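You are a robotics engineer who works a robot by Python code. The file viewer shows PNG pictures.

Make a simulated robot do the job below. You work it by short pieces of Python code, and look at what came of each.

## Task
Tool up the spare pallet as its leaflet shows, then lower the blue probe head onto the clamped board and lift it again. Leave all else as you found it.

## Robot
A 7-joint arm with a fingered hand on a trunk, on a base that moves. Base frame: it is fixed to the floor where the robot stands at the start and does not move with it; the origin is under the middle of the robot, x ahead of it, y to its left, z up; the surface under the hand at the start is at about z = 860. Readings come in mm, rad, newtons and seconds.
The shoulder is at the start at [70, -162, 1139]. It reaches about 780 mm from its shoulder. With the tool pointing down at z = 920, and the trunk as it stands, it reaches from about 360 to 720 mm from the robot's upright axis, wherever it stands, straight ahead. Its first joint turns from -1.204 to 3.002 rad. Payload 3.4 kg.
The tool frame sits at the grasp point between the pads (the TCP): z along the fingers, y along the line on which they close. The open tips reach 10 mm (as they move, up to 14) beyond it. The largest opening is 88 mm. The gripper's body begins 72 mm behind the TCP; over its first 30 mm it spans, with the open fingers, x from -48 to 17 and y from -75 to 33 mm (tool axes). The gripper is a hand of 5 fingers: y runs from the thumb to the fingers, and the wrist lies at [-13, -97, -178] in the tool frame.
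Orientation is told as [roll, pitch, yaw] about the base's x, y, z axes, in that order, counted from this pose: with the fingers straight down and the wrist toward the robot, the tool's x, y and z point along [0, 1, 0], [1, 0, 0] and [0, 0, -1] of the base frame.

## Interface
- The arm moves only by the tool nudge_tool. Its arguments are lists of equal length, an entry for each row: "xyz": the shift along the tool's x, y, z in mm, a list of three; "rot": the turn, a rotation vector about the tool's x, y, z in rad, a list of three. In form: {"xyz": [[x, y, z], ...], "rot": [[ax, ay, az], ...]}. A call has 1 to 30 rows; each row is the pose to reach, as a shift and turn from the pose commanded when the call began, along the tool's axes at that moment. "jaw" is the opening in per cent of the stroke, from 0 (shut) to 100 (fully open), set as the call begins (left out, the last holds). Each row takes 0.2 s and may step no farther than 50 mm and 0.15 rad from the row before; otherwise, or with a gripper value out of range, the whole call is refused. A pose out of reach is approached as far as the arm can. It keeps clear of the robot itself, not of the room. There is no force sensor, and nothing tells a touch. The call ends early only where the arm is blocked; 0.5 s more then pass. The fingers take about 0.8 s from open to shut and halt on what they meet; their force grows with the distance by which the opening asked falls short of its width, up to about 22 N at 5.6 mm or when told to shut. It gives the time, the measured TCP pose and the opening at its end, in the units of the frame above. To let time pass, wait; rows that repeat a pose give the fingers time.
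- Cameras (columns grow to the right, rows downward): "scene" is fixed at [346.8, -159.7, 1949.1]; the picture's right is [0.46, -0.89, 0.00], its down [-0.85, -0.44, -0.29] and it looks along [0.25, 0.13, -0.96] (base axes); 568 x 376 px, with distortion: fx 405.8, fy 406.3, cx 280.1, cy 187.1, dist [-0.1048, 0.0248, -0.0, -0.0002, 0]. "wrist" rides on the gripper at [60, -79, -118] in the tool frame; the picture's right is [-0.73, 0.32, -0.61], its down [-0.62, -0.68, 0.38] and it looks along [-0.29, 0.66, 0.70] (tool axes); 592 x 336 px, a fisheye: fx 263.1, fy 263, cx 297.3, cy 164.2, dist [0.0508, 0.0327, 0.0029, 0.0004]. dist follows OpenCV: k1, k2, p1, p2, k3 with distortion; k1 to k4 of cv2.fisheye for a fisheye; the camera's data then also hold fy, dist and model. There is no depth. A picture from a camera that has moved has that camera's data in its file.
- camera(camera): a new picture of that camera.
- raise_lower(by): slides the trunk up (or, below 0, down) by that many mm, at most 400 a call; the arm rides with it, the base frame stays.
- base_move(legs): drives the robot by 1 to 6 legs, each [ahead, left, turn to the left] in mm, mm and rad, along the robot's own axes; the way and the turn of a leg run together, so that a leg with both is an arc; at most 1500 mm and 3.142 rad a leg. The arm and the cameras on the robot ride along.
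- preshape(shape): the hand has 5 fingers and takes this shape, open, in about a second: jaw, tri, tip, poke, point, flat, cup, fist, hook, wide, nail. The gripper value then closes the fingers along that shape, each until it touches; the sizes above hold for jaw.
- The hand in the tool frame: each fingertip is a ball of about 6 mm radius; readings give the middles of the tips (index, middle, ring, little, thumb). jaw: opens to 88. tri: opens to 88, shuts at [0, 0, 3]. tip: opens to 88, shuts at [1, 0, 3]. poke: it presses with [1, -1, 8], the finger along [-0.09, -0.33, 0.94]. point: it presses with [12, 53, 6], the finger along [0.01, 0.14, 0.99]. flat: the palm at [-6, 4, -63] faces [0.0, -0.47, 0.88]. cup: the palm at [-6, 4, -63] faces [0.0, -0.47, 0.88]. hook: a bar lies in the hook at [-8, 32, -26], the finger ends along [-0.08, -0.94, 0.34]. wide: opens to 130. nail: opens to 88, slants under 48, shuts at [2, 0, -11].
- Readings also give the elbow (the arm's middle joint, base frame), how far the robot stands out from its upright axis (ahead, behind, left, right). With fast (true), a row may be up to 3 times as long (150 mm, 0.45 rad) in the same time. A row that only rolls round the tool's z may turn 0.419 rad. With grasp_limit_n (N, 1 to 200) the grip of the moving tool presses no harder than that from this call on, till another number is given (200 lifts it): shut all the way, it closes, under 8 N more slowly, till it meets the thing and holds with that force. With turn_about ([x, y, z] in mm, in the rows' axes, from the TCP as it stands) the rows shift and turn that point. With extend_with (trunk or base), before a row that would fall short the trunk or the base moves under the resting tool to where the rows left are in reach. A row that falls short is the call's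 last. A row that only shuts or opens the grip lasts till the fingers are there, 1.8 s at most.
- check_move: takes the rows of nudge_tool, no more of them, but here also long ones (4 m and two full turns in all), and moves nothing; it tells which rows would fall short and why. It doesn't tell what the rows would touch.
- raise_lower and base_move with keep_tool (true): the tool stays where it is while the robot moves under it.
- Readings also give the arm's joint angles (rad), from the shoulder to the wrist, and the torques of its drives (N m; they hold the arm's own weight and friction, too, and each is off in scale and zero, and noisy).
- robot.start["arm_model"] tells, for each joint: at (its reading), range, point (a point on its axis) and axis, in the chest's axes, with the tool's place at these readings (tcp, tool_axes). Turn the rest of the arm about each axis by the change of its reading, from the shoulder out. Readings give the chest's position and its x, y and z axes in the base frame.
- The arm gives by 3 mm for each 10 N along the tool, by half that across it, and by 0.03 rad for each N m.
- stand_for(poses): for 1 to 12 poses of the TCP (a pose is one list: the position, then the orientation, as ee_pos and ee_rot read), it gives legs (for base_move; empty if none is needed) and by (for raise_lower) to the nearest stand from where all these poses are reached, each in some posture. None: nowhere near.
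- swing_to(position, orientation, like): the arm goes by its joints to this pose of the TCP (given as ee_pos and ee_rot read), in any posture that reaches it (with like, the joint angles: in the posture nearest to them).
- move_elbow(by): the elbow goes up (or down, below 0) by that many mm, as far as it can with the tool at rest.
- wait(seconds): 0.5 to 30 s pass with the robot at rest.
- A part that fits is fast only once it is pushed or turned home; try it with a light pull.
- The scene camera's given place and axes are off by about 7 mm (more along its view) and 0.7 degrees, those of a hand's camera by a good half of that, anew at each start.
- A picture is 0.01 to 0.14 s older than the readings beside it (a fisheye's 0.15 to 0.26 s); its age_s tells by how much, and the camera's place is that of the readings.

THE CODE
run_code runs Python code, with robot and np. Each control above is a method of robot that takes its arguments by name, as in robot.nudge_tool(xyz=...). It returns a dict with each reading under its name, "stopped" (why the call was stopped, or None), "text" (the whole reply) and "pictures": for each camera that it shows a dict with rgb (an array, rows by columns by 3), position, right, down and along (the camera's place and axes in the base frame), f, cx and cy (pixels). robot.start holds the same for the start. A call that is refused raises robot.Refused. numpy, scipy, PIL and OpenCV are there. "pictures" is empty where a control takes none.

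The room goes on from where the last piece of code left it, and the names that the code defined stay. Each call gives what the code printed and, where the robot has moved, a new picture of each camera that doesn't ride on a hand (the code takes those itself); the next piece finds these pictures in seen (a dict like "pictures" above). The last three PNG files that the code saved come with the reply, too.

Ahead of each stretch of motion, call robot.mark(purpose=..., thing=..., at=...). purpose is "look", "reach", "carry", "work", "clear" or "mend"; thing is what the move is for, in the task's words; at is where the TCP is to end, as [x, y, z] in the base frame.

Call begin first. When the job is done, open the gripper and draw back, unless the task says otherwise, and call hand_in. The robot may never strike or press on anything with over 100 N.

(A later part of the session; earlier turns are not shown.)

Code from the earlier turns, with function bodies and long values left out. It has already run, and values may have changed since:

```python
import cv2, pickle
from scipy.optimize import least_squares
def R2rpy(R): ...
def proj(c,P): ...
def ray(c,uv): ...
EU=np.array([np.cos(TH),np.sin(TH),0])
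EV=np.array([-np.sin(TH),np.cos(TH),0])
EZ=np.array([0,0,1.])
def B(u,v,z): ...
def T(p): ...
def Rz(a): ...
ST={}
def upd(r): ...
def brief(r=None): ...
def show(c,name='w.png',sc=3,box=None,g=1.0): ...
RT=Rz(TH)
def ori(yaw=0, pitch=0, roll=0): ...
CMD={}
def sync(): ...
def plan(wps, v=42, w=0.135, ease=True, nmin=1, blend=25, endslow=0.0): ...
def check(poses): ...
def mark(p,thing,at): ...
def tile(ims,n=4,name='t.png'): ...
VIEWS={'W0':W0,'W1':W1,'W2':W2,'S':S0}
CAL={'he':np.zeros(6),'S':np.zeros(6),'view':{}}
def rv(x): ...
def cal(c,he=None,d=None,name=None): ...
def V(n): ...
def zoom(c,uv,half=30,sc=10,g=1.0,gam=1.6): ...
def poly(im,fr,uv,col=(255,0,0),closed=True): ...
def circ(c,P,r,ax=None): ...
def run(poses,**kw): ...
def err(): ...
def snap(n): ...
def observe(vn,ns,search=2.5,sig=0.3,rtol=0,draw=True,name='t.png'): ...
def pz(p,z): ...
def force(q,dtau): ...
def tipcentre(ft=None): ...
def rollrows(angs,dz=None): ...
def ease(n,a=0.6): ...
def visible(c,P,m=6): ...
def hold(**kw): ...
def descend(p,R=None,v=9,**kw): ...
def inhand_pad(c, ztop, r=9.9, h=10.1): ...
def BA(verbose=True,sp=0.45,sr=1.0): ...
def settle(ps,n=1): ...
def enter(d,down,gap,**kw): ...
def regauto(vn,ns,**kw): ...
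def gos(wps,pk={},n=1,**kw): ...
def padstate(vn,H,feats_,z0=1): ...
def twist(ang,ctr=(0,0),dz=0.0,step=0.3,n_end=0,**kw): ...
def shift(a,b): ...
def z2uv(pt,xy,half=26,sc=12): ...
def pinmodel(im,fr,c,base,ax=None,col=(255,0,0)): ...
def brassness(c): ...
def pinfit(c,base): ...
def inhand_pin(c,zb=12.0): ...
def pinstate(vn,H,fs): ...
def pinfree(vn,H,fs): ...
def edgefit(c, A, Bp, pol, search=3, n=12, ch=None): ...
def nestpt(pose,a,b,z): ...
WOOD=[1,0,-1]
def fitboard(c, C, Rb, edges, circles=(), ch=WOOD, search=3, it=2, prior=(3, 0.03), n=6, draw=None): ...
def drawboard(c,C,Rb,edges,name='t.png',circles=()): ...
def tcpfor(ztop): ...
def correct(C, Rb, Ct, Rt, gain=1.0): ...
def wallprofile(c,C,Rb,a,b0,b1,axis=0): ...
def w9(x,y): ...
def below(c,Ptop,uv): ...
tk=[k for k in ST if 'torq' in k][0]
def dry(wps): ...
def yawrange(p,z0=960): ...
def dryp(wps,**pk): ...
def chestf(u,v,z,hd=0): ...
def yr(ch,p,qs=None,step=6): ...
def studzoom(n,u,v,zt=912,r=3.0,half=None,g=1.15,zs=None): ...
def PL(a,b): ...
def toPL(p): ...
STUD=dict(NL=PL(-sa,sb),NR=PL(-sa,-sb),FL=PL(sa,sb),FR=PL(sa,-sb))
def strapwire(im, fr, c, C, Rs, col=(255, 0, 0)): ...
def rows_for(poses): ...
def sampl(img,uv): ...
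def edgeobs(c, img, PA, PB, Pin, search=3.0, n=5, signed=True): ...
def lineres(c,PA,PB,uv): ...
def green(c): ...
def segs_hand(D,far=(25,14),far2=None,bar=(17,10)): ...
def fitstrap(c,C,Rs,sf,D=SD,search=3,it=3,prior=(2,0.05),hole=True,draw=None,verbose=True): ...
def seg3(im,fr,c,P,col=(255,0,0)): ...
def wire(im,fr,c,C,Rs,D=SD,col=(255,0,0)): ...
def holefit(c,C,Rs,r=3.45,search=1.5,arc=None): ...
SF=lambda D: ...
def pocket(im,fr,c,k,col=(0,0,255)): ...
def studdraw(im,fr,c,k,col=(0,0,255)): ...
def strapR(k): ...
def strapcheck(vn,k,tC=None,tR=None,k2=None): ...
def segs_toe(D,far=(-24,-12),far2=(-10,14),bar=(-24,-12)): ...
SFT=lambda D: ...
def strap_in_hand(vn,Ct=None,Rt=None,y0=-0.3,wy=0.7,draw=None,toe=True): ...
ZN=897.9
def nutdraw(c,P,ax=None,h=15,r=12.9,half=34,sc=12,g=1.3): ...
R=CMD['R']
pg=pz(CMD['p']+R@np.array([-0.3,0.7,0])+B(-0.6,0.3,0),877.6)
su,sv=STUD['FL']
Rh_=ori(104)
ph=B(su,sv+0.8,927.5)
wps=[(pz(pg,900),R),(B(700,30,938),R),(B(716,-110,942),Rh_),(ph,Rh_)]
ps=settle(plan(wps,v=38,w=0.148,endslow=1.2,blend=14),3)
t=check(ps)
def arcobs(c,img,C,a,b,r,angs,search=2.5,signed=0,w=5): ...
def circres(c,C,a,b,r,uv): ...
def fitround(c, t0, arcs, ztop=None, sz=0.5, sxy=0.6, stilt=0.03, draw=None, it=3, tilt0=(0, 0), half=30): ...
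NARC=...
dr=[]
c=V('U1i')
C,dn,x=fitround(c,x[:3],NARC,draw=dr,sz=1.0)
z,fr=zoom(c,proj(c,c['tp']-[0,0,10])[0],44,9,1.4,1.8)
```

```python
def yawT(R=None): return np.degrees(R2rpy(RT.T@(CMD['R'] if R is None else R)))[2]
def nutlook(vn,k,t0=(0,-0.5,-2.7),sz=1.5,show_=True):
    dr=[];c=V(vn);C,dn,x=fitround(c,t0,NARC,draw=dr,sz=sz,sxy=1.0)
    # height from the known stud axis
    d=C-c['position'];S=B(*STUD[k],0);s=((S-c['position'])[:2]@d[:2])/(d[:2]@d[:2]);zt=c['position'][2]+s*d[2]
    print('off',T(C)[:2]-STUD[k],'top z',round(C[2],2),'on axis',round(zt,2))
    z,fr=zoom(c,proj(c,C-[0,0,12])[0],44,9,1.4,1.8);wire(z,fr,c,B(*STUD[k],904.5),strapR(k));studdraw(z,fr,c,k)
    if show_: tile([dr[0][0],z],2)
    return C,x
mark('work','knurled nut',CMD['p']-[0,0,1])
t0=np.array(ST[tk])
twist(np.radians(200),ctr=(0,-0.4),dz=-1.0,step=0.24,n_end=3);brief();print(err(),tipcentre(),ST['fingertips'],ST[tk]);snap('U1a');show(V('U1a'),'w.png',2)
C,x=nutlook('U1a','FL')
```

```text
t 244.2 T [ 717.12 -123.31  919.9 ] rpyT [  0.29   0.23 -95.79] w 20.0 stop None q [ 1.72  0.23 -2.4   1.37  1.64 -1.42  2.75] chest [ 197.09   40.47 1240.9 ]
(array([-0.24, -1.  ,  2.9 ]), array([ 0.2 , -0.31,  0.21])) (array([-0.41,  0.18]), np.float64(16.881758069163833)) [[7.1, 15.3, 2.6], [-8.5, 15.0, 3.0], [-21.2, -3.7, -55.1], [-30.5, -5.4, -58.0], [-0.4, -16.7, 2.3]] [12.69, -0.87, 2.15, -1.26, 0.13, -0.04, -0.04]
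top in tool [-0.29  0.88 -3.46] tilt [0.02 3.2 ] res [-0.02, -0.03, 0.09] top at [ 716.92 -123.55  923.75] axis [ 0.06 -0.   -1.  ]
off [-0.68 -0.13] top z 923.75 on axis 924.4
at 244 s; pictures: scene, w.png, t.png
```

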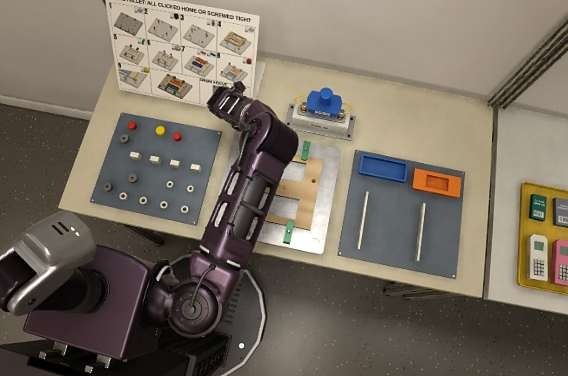

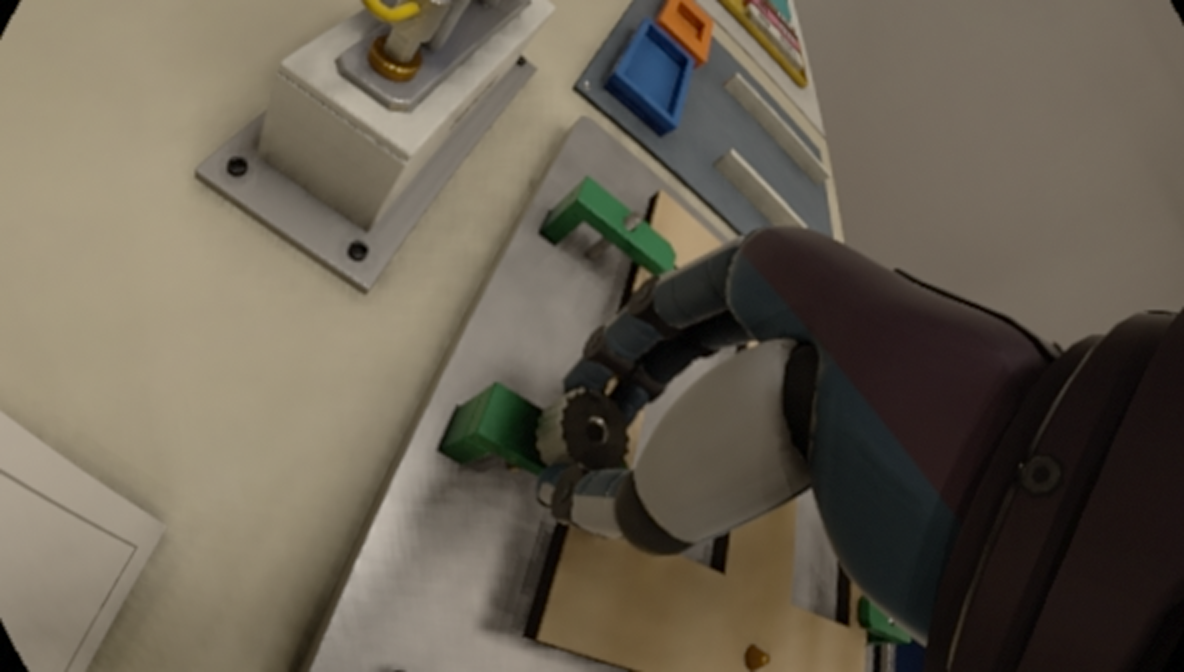

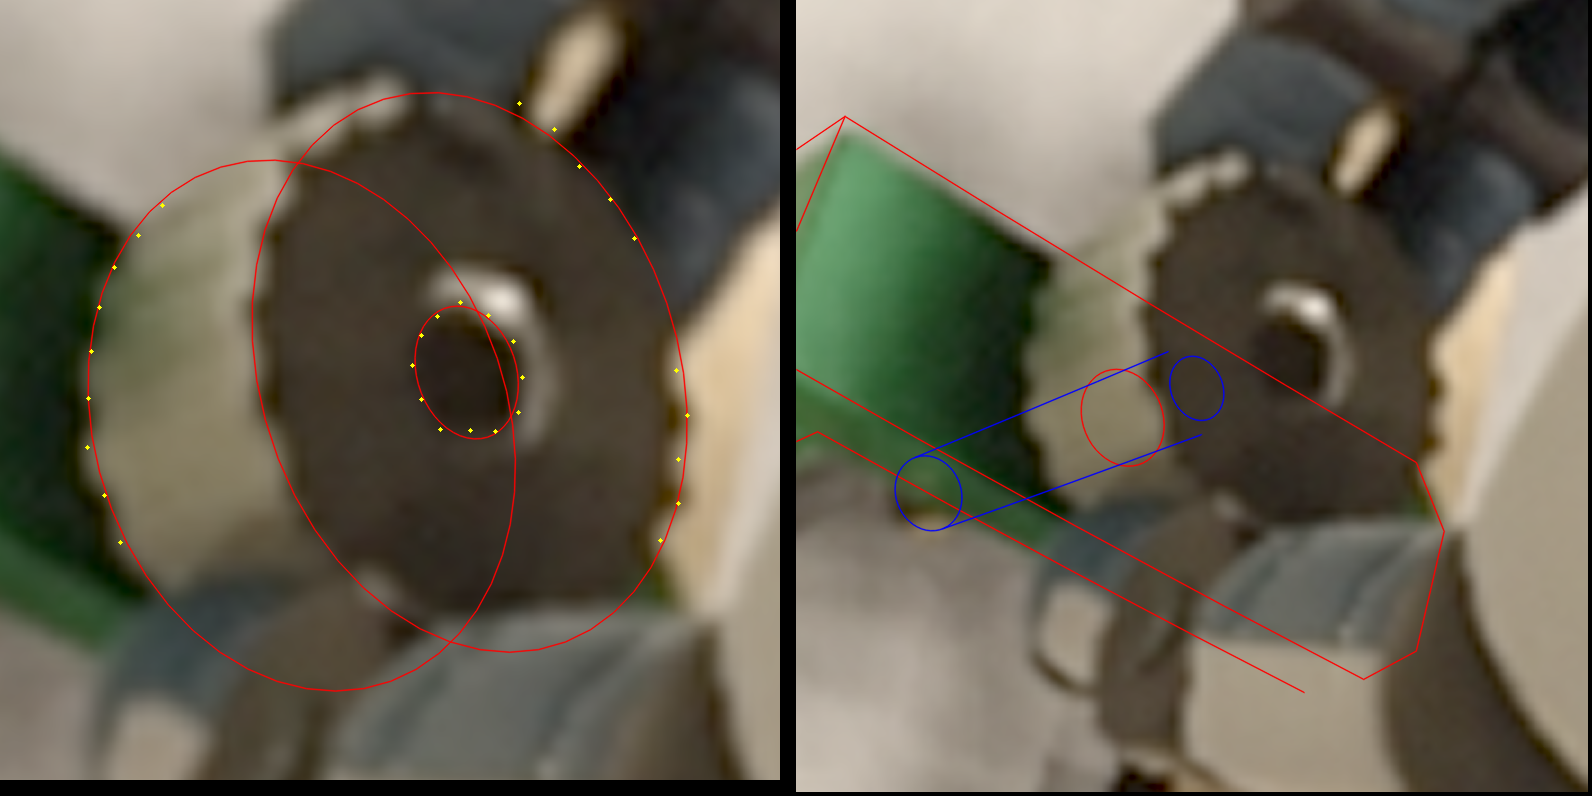

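```python
def back(ang,dz=0.0,jaw=44,step=0.38,ctr=(0,-0.4)):
    n=int(np.ceil(abs(ang)/step+0.9));s=np.r_[0,ease(n)]
    cpt=np.array([ctr[0],ctr[1],0.]);p0,Rc=CMD['p'].copy(),CMD['R'].copy()
    r=upd(robot.nudge_tool(xyz=[[0,0,float(-dz*x)] for x in s],rot=[[0,0,float(-ang*x)] for x in s],turn_about=cpt.tolist(),jaw=jaw,grasp_limit_n=20))
    Rn=Rc@Rz(-ang);CMD['R']=Rn;CMD['p']=p0+Rc@cpt+Rc@np.array([0,0,-dz])-Rn@cpt
    if r['stopped'] or 'out of reach' in r['text']: print('STOPPED/SHORT',r['text']);sync();raise RuntimeError('stopped')
print(np.diff(np.r_[0,ease(11)]).max()*np.radians(200))
A=np.radians(200)
mark('work','knurled nut',CMD['p']-[0,0,1])
back(A,dz=0.3);brief();hold(jaw=0,grasp_limit_n=8);brief();print(err(),tipcentre());snap('U1b');C,x=nutlook('U1b','FL',show_=False);observe('U1b',['hL'],search=2.5,rtol=0.6,draw=False)
twist(A,ctr=(0,-0.4),dz=-1.2,step=0.3,n_end=2);brief();print(err(),tipcentre(),ST[tk]);snap('U1c');C,x=nutlook('U1c','FL',show_=False)
o=[]
for vn in('U1i','U1b','U1a','U1c'):
    c=V(vn);z,fr=zoom(c,proj(c,B(*STUD['FL'],910))[0],48,8,1.4,1.8);wire(z,fr,c,B(*STUD['FL'],904.5),strapR('FL'));poly(z,fr,circ(c,B(*STUD['FL'],924),12.6),(0,0,255));poly(z,fr,circ(c,B(*STUD['FL'],923),3),(0,0,255));o.append(z)
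tile(o,2)
```

```text
0.34629548650681174
t 248.6 T [ 718.5  -122.02  919.4 ] rpyT [ -0.23  -0.46 104.12] w 39.6 stop None q [ 1.39  0.68 -1.79  1.11  2.29 -1.17 -1.65] chest [ 197.9    40.77 1239.2 ]
t 249.9 T [ 718.67 -122.17  919.2 ] rpyT [ -0.23  -0.17 103.89] w 20.0 stop None q [ 1.4   0.68 -1.79  1.11  2.29 -1.16 -1.64] chest [ 197.68   40.73 1239.2 ]
(array([ 1.37, -0.64,  1.9 ]), array([ 0.22, -0.18, -0.11])) (array([-0.64, -0.82]), np.float64(16.682460795680257))
top in tool [-0.8  -1.34 -4.69] tilt [0.91 1.76] res [-0.06, 0.05, 0.24] top at [ 718.97 -123.73  923.63] axis [-0.02 -0.01 -1.  ]
off [ 1.37 -0.31] top z 923.63 on axis 923.99
U1b hL d [ 1.12 -1.06] r 5.24 s 1.95
t 253.8 T [ 720.24 -124.04  917.8 ] rpyT [  0.23  -0.4  -96.02] w 21.6 stop None q [ 1.72  0.22 -2.41  1.36  1.64 -1.42  2.74] chest [ 197.03   41.   1238.5 ]
(array([ 2.88, -1.73,  1.7 ]), array([-0.42, -0.19, -0.02])) (array([-0.84, -0.78]), np.float64(16.734402461037163)) [13.62, -0.79, 2.55, -1.84, -0.17, -0.19, -0.01]
top in tool [-0.47  0.31 -2.59] tilt [ 1.   -0.35] res [-0.15, -0.08, 0.01] top at [ 718.45 -124.06  921.21] axis [-0.    0.01 -1.  ]
off [ 0.85 -0.63] top z 921.21 on axis 921.05
at 254 s; pictures: scene, t.png
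```

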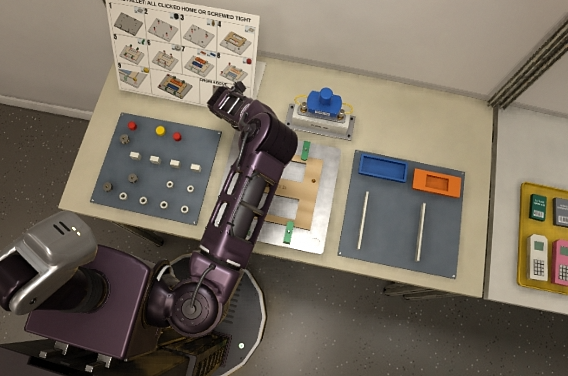

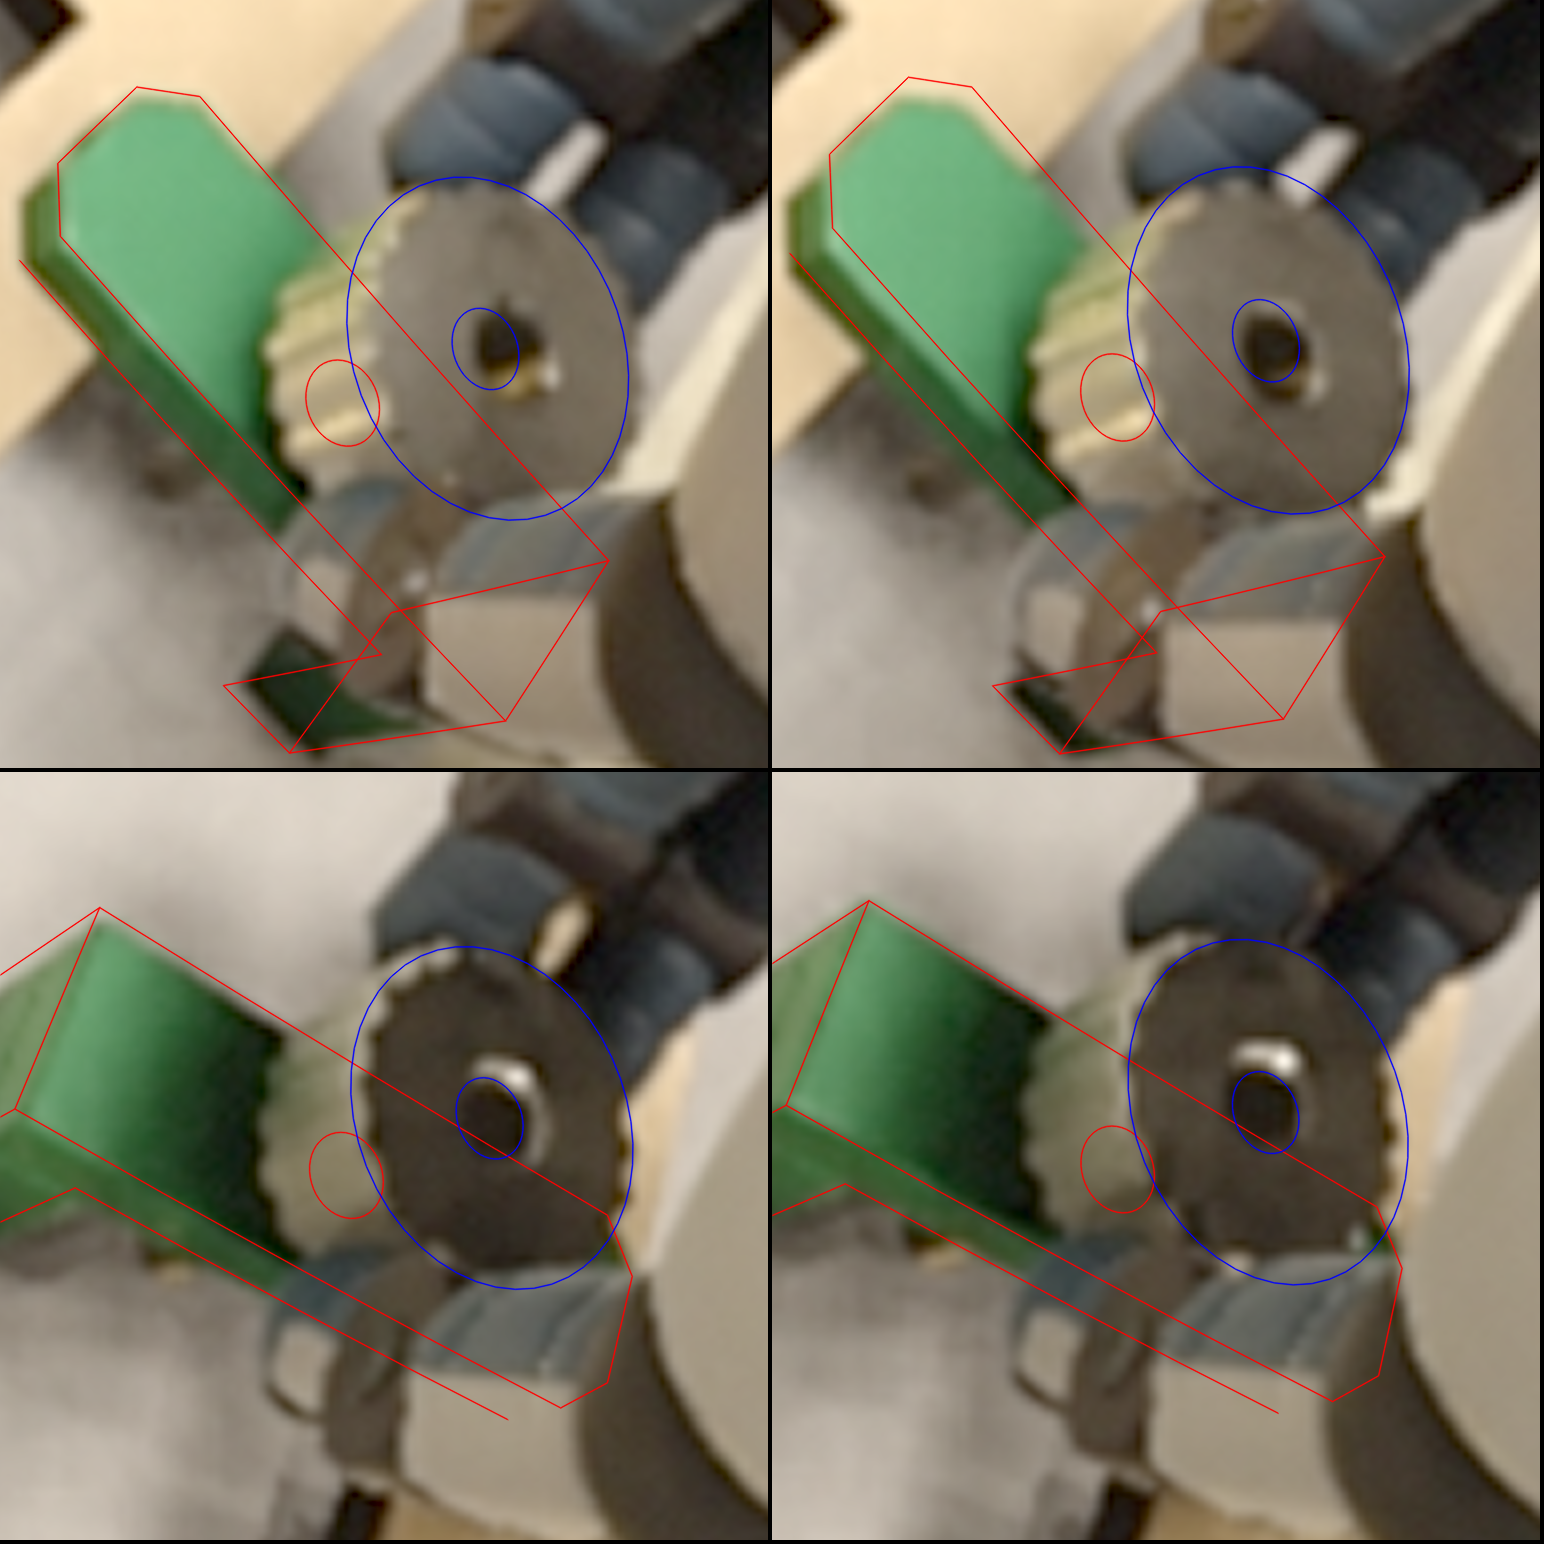

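```python
def Lnest(a,b,z=None): return B(*PL(a,b),ZN if z is None else z)
def worldsegs(c):
    # fixed edges of the nest top and the strap tops that can be seen
    S=[]
    def add(A,Bq,I,ch,n): 
        for i in range(n): S.append((A+(Bq-A)*i/n,A+(Bq-A)*(i+1)/n,I+(Bq-A)*((i+.5)/n-.5),ch))
    for s in(1,-1):
        for b0,b1 in((-106,-72),(-38,38),(72,106)): add(Lnest(s*100,b0),Lnest(s*100,b1),Lnest(s*95,(b0+b1)/2),'w',3)
        add(Lnest(-96,s*110),Lnest(96,s*110),Lnest(0,s*105),'w',12)
        add(Lnest(s*80.4,-61),Lnest(s*80.4,61),Lnest(s*85,0),'w',8);add(Lnest(s*24.5,-61),Lnest(s*24.5,61),Lnest(s*20,0),'w',8)
        for t in(1,-1): add(Lnest(s*28,t*65),Lnest(s*77,t*65),Lnest(s*52,t*70),'w',4)
    return S
def regnest(vn,search=3,verbose=True,draw=False):
    CAL['view'].pop(vn,None);c0=V(vn);img={'w':c0['rgbf']@np.array(WOOD,np.float32)};d=np.zeros(6)
    lite={q:VIEWS[vn][q] for q in VIEWS[vn] if q not in('rgb','rgbf')}
    for it in range(2):
        c=cal(lite,d=d);ob=[]
        for A,Bq,I,ch in worldsegs(c):
            if not(visible(c,A,5) and visible(c,Bq,5)): continue
            o=edgeobs(c,img[ch],A,Bq,I,search if it==0 else 1.5,1)
            if o and o[0][1]>12: ob.append((A,Bq,o[0][0]))
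        def res(x):
            c=cal(lite,d=x);return np.r_[[lineres(c,A,Bq,uv)[0]/0.3 for A,Bq,uv in ob],x[:3]/1.0,x[3:]/1.5]
        r=least_squares(res,d,loss='soft_l1',f_scale=1.2);d=r.x
    CAL['view'][vn]=d
    if verbose: print('reg',vn,d,'n',len(ob),'med',round(float(np.median(np.abs(r.fun[:-6])))*0.3,2))
    return V(vn)
for vn in('U1i','U1a','U1b','U1c'):
    regnest(vn);C,x=nutlook(vn,'FL',show_=False)
```

```text
reg U1i [-0.95  0.02 -0.11 -0.07  0.31  1.44] n 44 med 0.15
top in tool [-0.76 -0.46 -2.87] tilt [1.1 1.3] res [-0.16, 0.14, 0.28] top at [ 717.88 -122.67  924.55] axis [-0.02 -0.03 -1.  ]
off [0.28 0.75] top z 924.55 on axis 925.47
reg U1a [-0.39 -1.66  0.23 -0.84 -0.06 -0.72] n 11 med 0.16
top in tool [-0.29  0.88 -3.46] tilt [0.02 3.2 ] res [-0.02, -0.03, 0.09] top at [ 716.12 -125.05  923.98] axis [ 0.06 -0.   -1.  ]
off [-1.48 -1.63] top z 923.98 on axis 926.51
reg U1b [-1.43  0.51  0.31 -0.03  2.    0.7 ] n 42 med 0.21
top in tool [-0.8  -1.34 -4.69] tilt [0.91 1.76] res [-0.06, 0.05, 0.24] top at [ 717.73 -122.87  923.94] axis [-0.02 -0.01 -1.  ]
off [0.12 0.55] top z 923.94 on axis 924.56
reg U1c [-1.17 -1.48 -0.23 -0.01 -0.26  0.62] n 11 med 0.18
top in tool [-0.47  0.31 -2.59] tilt [ 1.   -0.35] res [-0.15, -0.08, 0.01] top at [ 716.94 -125.19  920.98] axis [-0.    0.01 -1.  ]
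off [-0.67 -1.76] top z 920.98 on axis 922.96
at 254 s; pictures: none, as the robot has not moved
```

```python
mark('work','knurled nut',CMD['p']-[0,0,1])
back(A,dz=0.0);hold(jaw=0,grasp_limit_n=8);brief();print(err(),tipcentre());snap('U1d');regnest('U1d');C,x=nutlook('U1d','FL')
```

```text
t 259.7 T [ 716.53 -122.42  919.  ] rpyT [  0.06   0.17 103.83] w 20.4 stop None q [ 1.4   0.67 -1.81  1.11  2.3  -1.16 -1.64] chest [ 195.52   39.65 1240.1 ]
(array([-0.77, -0.9 ,  2.9 ]), array([-0.18,  0.01, -0.17])) (array([-1.8 , -1.92]), np.float64(17.891806013046956))
reg U1d [ 0.13 -0.2  -1.1   1.19  1.51  0.55] n 41 med 0.25
top in tool [ 0.57 -1.08 -5.26] tilt [-4.02 -0.7 ] res [0.07, 0.18, -0.23] top at [ 716.25 -123.52  922.61] axis [-0.01  0.07 -1.  ]
off [-1.36 -0.09] top z 922.61 on axis 921.86
at 260 s; pictures: scene, t.png
```

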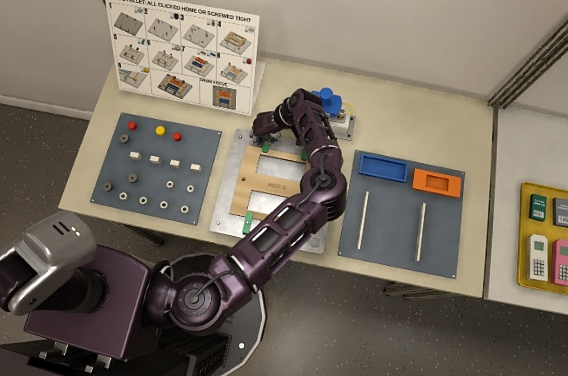

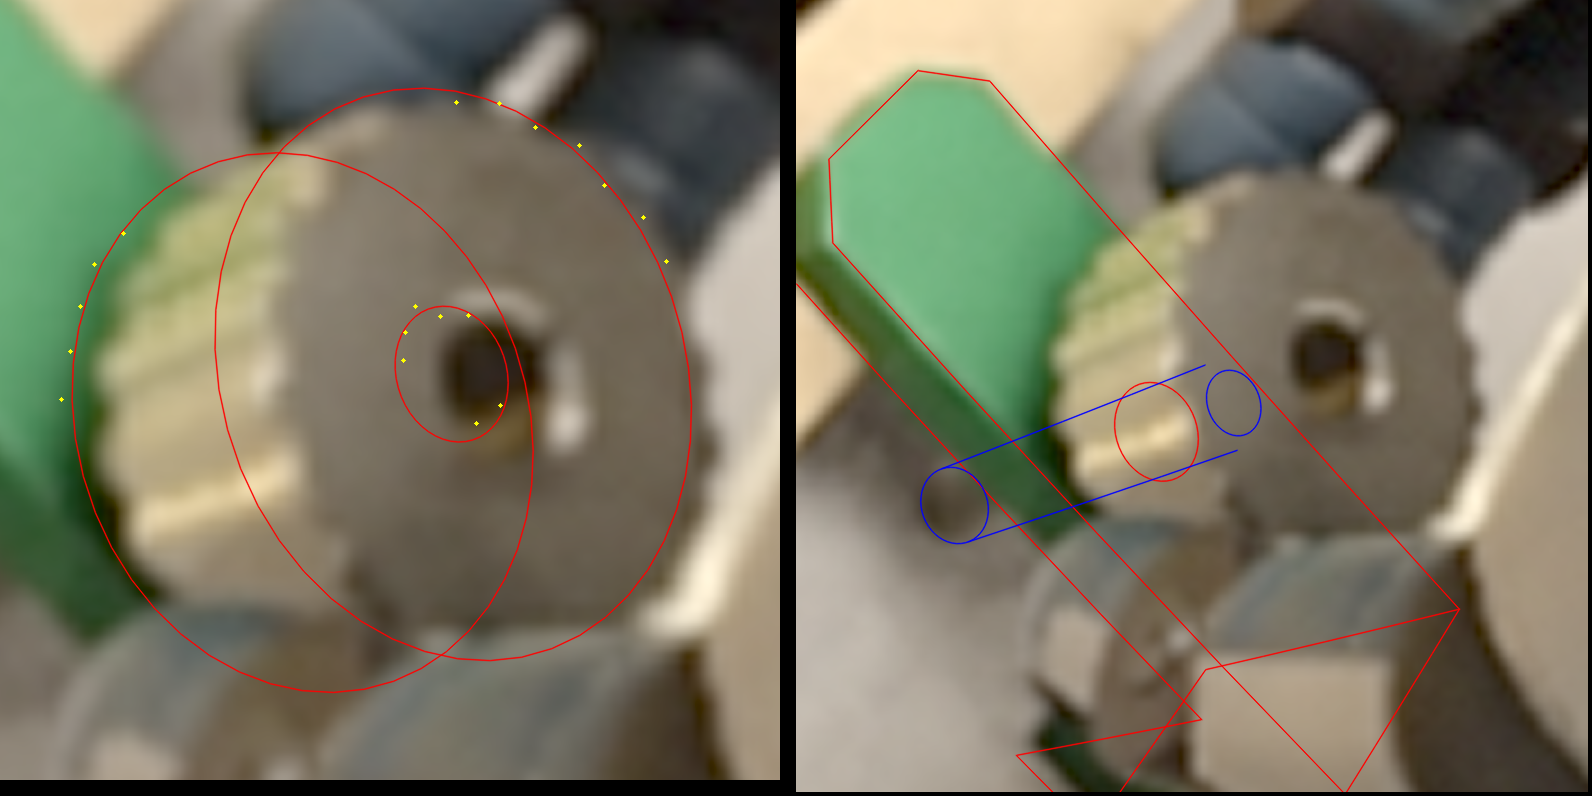

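```python
def nutscan(vn,k,zs=np.arange(916,928,0.25),show_=True):
    c=V(vn);img=np.sqrt(np.maximum(c['rgbf'],0)+4);best=None
    a,b=c['tR'][:,0],c['tR'][:,1];a=a-EZ*a[2];b=b-EZ*b[2]
    def sc(C):
        s=0
        for d,r,an,sg,_ in NARC:
            t=np.radians(an)[:,None];D=np.cos(t)*a+np.sin(t)*b
            g=np.stack([sampl(img[...,j],proj(c,C-EZ*d+D*(r+.45)))-sampl(img[...,j],proj(c,C-EZ*d+D*(r-.45))) for j in range(3)],1)
            s+=np.sqrt(np.linalg.norm(g,axis=1)).mean() if not sg else np.sqrt(np.maximum(g.mean(1),0)*1.7).mean()
        return s
    d=B(*STUD[k],0)-c['position'];d[2]=0;nn=np.cross(EZ,d/np.linalg.norm(d))
    s,z,l=max((sc(B(*STUD[k],z)+nn*l),z,l) for z in zs for l in np.arange(-1.5,1.6,0.5))
    print(vn,'scan z',z,'side',l,end=' ')
    return nutlook(vn,k,c['tR'].T@(B(*STUD[k],z)+nn*l-c['tp']),sz=0.7,show_=show_)
for vn in('U1i','U1a','U1b','U1c','U1d'): C,x=nutscan(vn,'FL',show_=vn=='U1d')
```

```text
U1i scan z 925.5 side 1.0 top in tool [-0.52 -0.7  -3.34] tilt [1.68 1.34] res [-0.19, 0.08, 0.28] top at [ 717.7  -122.97  925.02] axis [-0.01 -0.04 -1.  ]
off [0.1  0.46] top z 925.02 on axis 925.54
U1a scan z 926.5 side 0.0 top in tool [ 0.07  0.33 -4.27] tilt [0.6  3.89] res [-0.08, -0.17, 0.08] top at [ 716.52 -124.54  924.79] axis [ 0.08  0.   -1.  ]
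off [-1.08 -1.12] top z 924.79 on axis 926.58
U1b scan z 924.5 side 0.0 top in tool [-0.66 -1.63 -5.07] tilt [0.97 2.06] res [-0.1, -0.01, 0.24] top at [ 717.66 -123.2   924.32] axis [-0.03 -0.02 -1.  ]
off [0.06 0.22] top z 924.32 on axis 924.57
U1c scan z 925.5 side 0.5 top in tool [-0.72  0.23 -5.13] tilt [1.15 1.69] res [-0.03, -0.22, 0.15] top at [ 716.69 -125.07  923.53] axis [ 0.03  0.01 -1.  ]
off [-0.91 -1.64] top z 923.53 on axis 925.55
U1d scan z 924.0 side 0.5 top in tool [-0.83 -0.83 -6.53] tilt [2.71 2.28] res [-0.1, 0.04, 0.04] top at [ 717.54 -122.94  923.88] axis [-0.03 -0.06 -1.  ]
off [-0.06  0.49] top z 923.88 on axis 924.34
at 260 s; pictures: t.png
```

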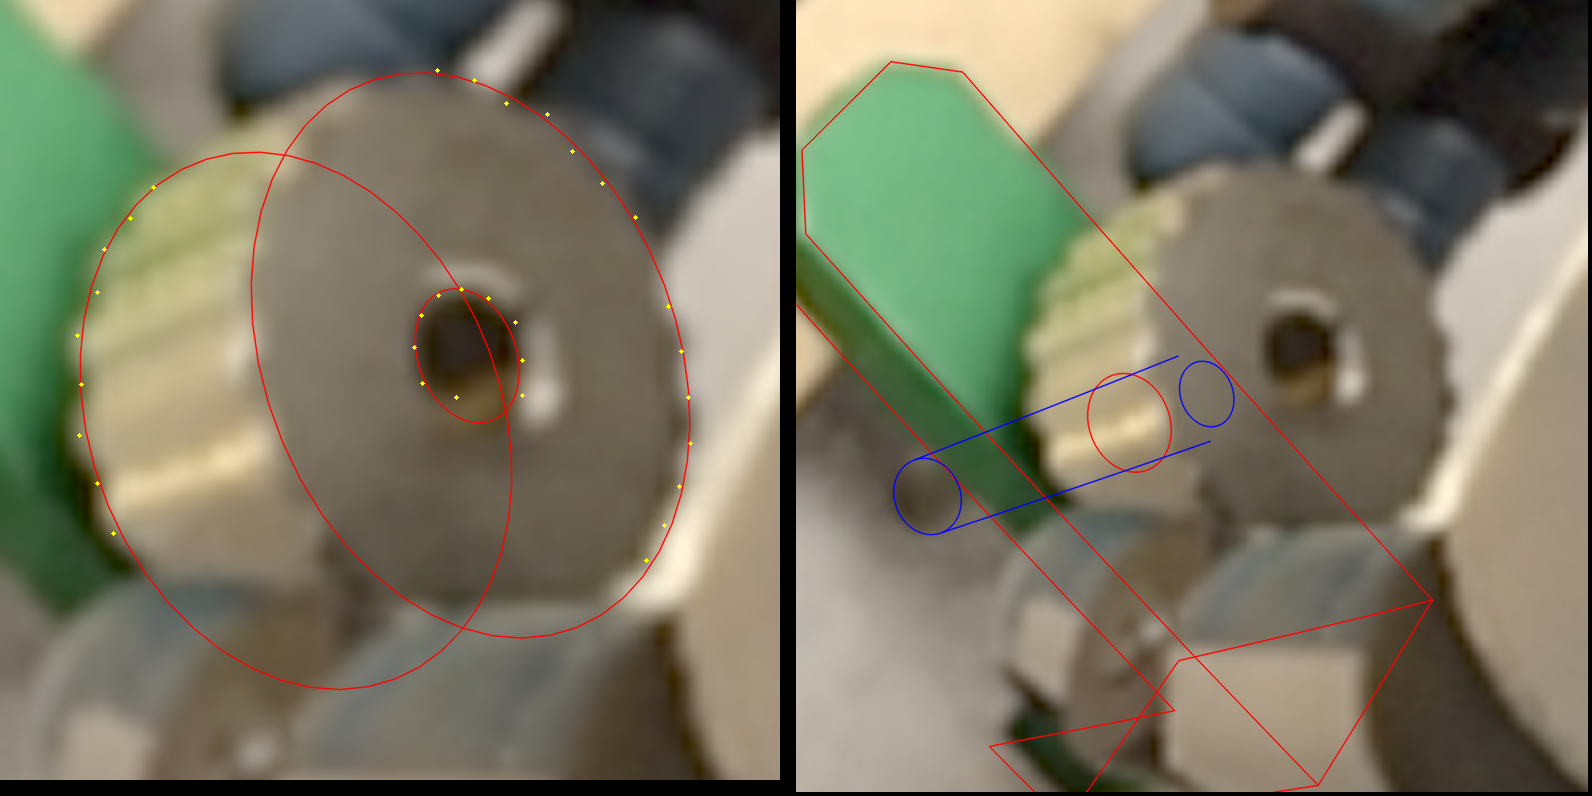

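```python
mark('work','knurled nut',CMD['p']-[0,0,1])
run([(CMD['p']-[0,0,2],CMD['R'])])
twist(A,ctr=(0,-0.4),dz=-0.3,step=0.34,n_end=3);brief();print(err(),tipcentre(),ST[tk]);snap('U1e');regnest('U1e');C,x=nutscan('U1e','FL',show_=False)
run(settle([(CMD['p']+[0,0,3],CMD['R']),(CMD['p']+[0,0,6],CMD['R'])],2));brief();print(err());snap('U1f');regnest('U1f');C,x=nutscan('U1f','FL',zs=np.arange(920,932,0.25))
```

```text
t 264.1 T [ 719.03 -125.06  915.9 ] rpyT [  0.23  -0.34 -96.19] w 19.4 stop None q [ 1.71  0.22 -2.4   1.35  1.64 -1.43  2.74] chest [ 196.46   40.43 1240.2 ]
(array([ 1.67, -2.75,  2.1 ]), array([-0.37, -0.19, -0.19])) (array([-0.48, -1.34]), np.float64(16.867101007397512)) [12.99, -1.58, 2.97, -1.0, 0.29, 0.08, -0.06]
reg U1e [-1.43 -0.39 -0.6  -0.43 -0.25 -0.98] n 11 med 0.15
U1e scan z 925.0 side 0.0 top in tool [-0.92 -0.7  -7.7 ] tilt [1.31 4.47] res [-0.07, -0.13, 0.05] top at [ 716.55 -124.19  923.65] axis [ 0.08  0.01 -1.  ]
off [-1.05 -0.77] top z 923.65 on axis 925.07
t 265.0 T [ 717.47 -124.33  918.1 ] rpyT [ -0.06  -0.17 -96.07] w 19.1 stop None q [ 1.74  0.21 -2.43  1.37  1.67 -1.41  2.74] chest [ 199.19   39.8  1235.4 ]
(array([ 0.11, -2.02, -1.7 ]), array([-0.16,  0.08, -0.07]))
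reg U1f [-0.39 -1.08 -0.07 -0.87 -0.09 -0.56] n 11 med 0.24
U1f scan z 925.25 side 0.0 top in tool [-0.84 -0.65 -6.26] tilt [2.77 4.01] res [-0.08, -0.08, -0.03] top at [ 716.78 -124.29  924.25] axis [ 0.07  0.04 -1.  ]
off [-0.82 -0.87] top z 924.25 on axis 925.58
at 265 s; pictures: scene, t.png
```

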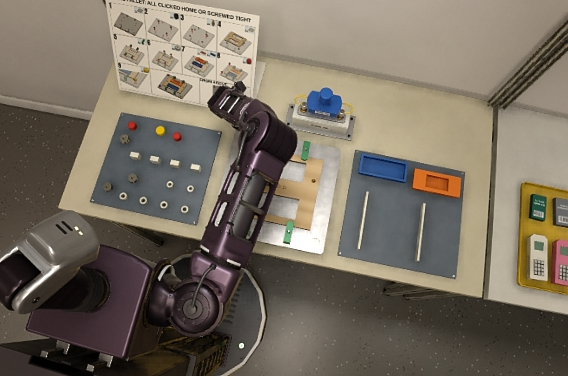

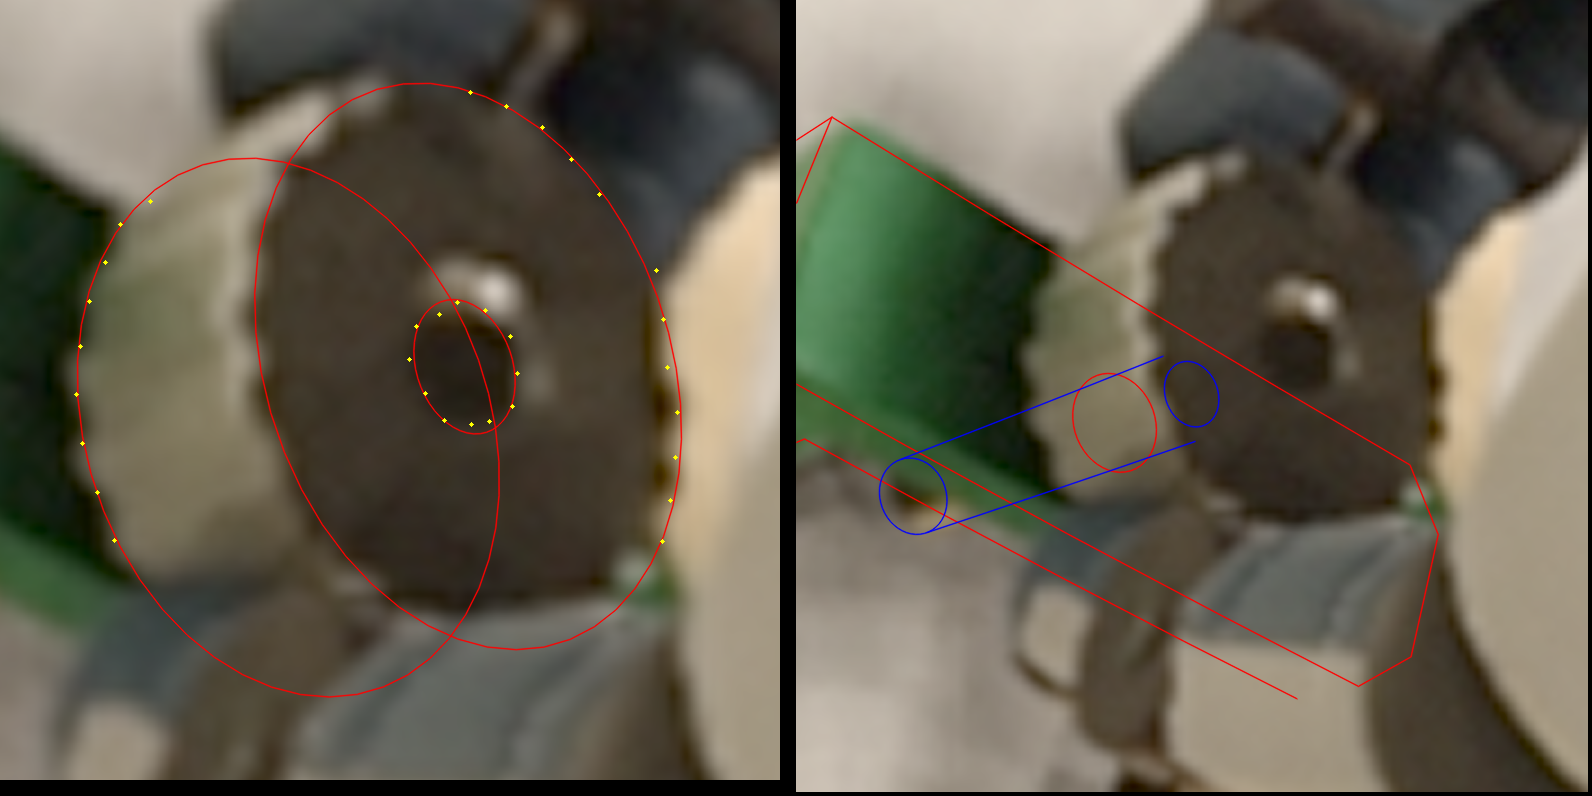

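```python
ctrFL=B(717.3,-122.2,915.6);YS=70
Rs_=ori(YS);TH_T=np.array([0,-50.,1.])
def thumbpose(ctr,R,rho,az):
    # TCP that puts the thumb tip at radius rho, azimuth az (table frame, rad) from ctr
    q=ctr+rho*(np.cos(az)*EU+np.sin(az)*EV)-R@np.array([TH_T[0],TH_T[1],0]);return q
az0=np.radians(YS+180+35)
pe=thumbpose(ctrFL,Rs_,25,az0)
mark('work','knurled nut',pe)
p0=CMD['p'].copy();R0_=CMD['R'].copy()
n=9;s=ease(n);y0=yawT()
ps=[(pz(p0,918),R0_)]+[(pz(ctrFL,918-2.4*x)+(pe-ctrFL)*max(0,(x-0.6)/0.4),ori(y0+(YS-y0)*x)) for x in s]
ps=plan([(pz(ctrFL,917),ori(-20)),(ctrFL,ori(35)),(pe,Rs_)],v=20,w=0.148,blend=8)
print(len(ps),check(ps)[:200])
run([(pz(p0,918),R0_)]+settle(ps,2),jaw=100,grasp_limit_n=20);brief();print(err(),ST['fingertips']);snap('U1j');c=regnest('U1j');show(c,'w.png',3)
th=c['tp']+c['tR']@np.array(ST['fingertips'][4]);print('thumb',T(th),np.linalg.norm(T(th)[:2]-STUD['FL']))
```

```text
22 every row is in reach
fingertips at the last pose, as now bent (base frame): [[735.0, 110.0, 914.0], [751.0, 108.0, 913.0], [762.0, 89.0, 972.0], [772.0, 87.0, 977.0], [740.0, 77.0, 915.0]]
t 270.1 T [740.28 -99.07 917.  ] rpyT [ 0.06 -0.17 70.2 ] w 87.1 stop None q [ 1.42  0.75 -1.84  1.36  2.09 -0.7  -0.94] chest [ 195.97   40.15 1238.8 ]
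(array([-0.59,  0.29,  1.4 ]), array([ 0.18, -0.  ,  0.2 ])) [[7.7, 46.9, 3.2], [-7.3, 49.5, 3.7], [-21.4, -6.1, -46.2], [-30.6, -7.4, -52.3], [-0.8, -49.8, 1.0]]
reg U1j [ 0.26 -1.42 -0.69  1.07  0.33 -0.85] n 23 med 0.12
thumb [ 724.05 -147.46  915.96] 24.888033634314922
at 270 s; pictures: scene, w.png
```

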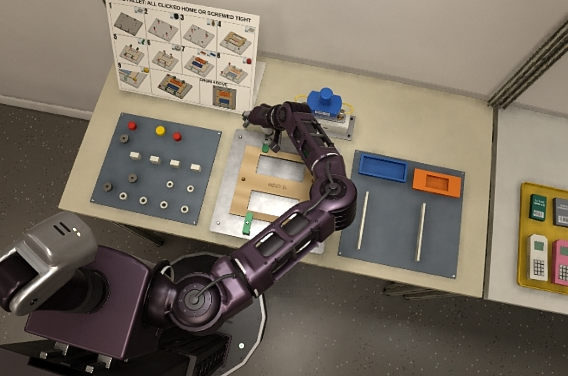

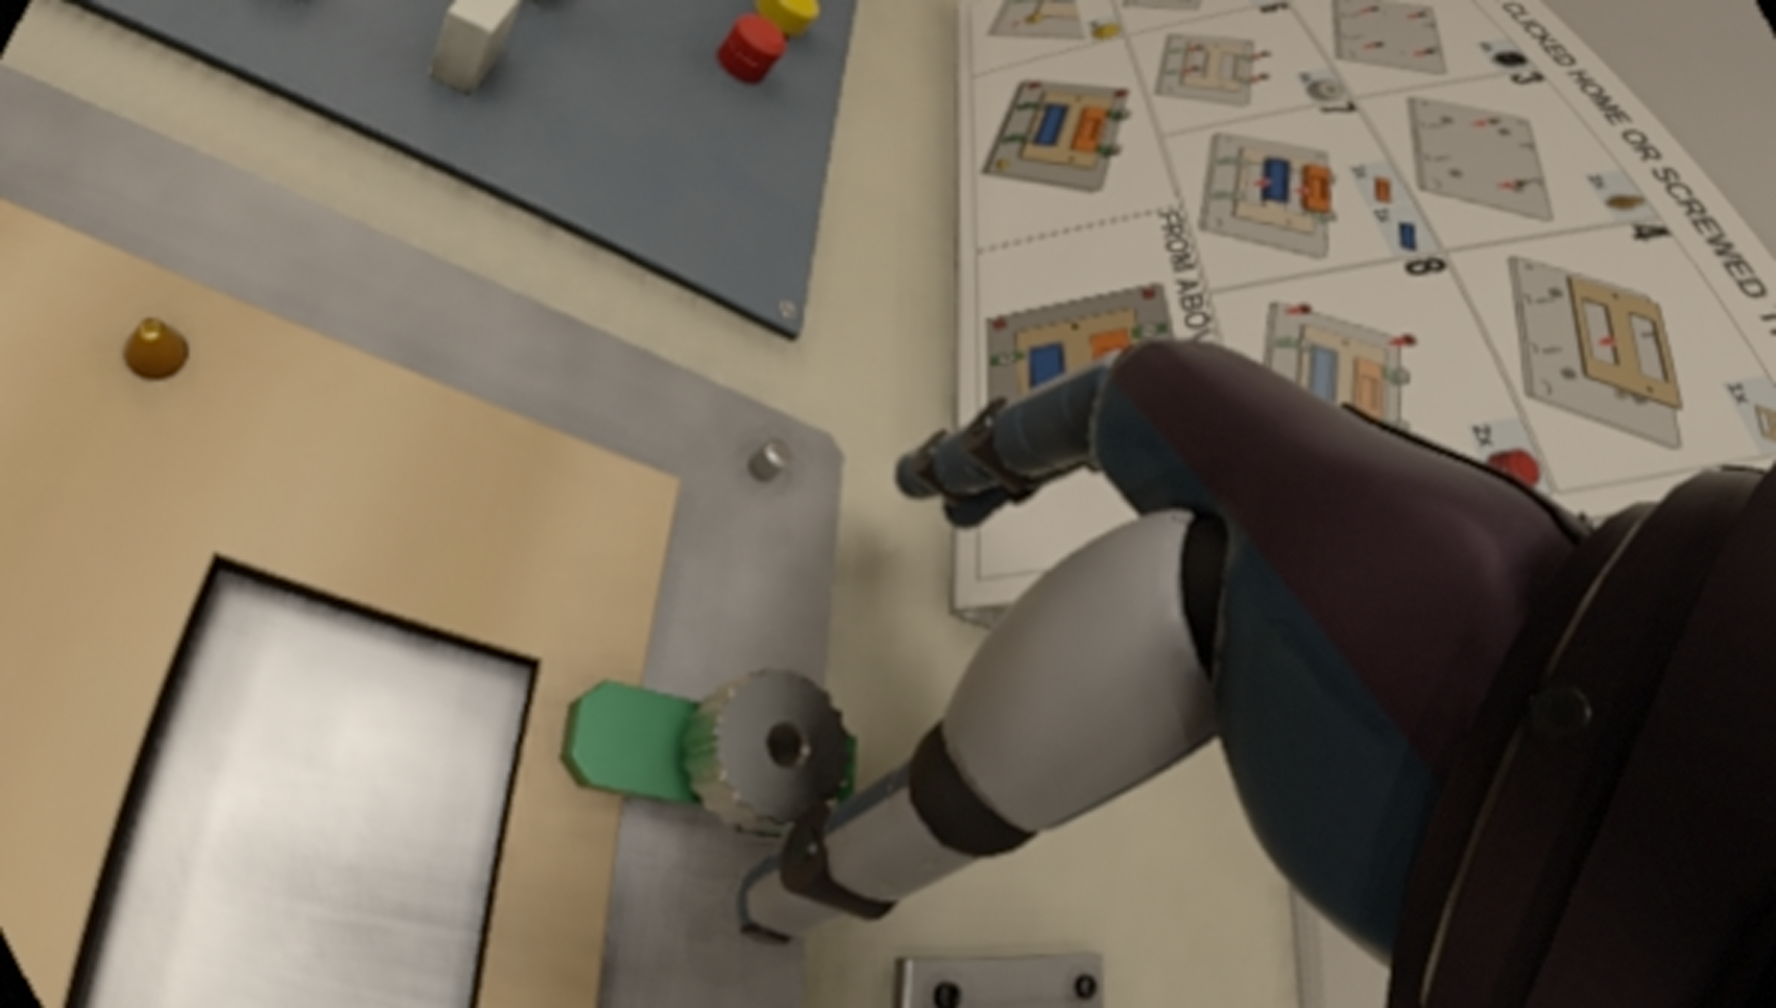

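```python
NARC0=NARC
NARC=[(0,12.6,list(range(30,180,10)),0,0.25),(12,12.6,list(range(-50,30,10)),0,0.3),(0.9,3.0,list(range(0,360,30)),-1,0.25)]
C,x=nutscan('U1j','FL',show_=False)
def orbit(ctr,R,az0,turns,rho=16.2,rout=25,n=12,dz=0.0):
    N=int(round(turns*n));ps=[thumbpose(ctr,R,(rho+rout)/2-1,az0-0.15)]
    ps+=[thumbpose(ctr-[0,0,dz*i/N],R,rho,az0-2*np.pi*i/n) for i in range(1,N)]
    ps+=[thumbpose(ctr-[0,0,dz],R,(rho+rout)/2-1,az0-2*np.pi*N/n+0.15),thumbpose(ctr-[0,0,dz],R,rout,az0-2*np.pi*N/n)]
    return [(p,R) for p in ps]
ps=settle(orbit(ctrFL,Rs_,az0,2),2);print(len(ps),check(ps)[:100])
mark('work','knurled nut',ps[-1][0])
run(ps);brief();print(err(),ST['fingertips']);snap('U1k');c=regnest('U1k');C,x=nutscan('U1k','FL')
```

```text
U1j scan z 924.0 side -0.5 top in tool [ 12.93 -29.37  -6.29] tilt [ 2.05 -1.16] res [-0.02, -0.15, 0.27] top at [ 718.08 -123.6   923.32] axis [ 0.01 -0.04 -1.  ]
off [ 0.48 -0.18] top z 923.32 on axis 923.89
28 every row is in reach
fingertips at the last pose, as now bent (base frame): [[739.0, 143.0, 914.0],
t 275.8 T [ 741.62 -100.26  918.2 ] rpyT [ 0.06 -0.11 70.2 ] w 85.1 stop None q [ 1.4   0.75 -1.8   1.35  2.06 -0.72 -0.93] chest [ 196.69   39.75 1238.4 ]
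(array([ 0.75, -0.9 ,  2.6 ]), array([0.13, 0.01, 0.2 ])) [[6.8, 47.7, 3.2], [-7.3, 49.5, 3.7], [-21.4, -6.1, -46.2], [-30.6, -7.4, -52.3], [0.8, -49.7, 1.4]]
reg U1k [-0.79 -0.6  -0.39  1.65  0.47 -0.52] n 23 med 0.14
U1k scan z 923.25 side -1.0 top in tool [ 13.67 -30.04  -5.62] tilt [ 0.64 -1.12] res [-0.0, -0.1, 0.11] top at [ 718.19 -124.08  922.98] axis [ 0.02 -0.02 -1.  ]
off [ 0.59 -0.65] top z 922.98 on axis 923.41
at 276 s; pictures: scene, t.png
```

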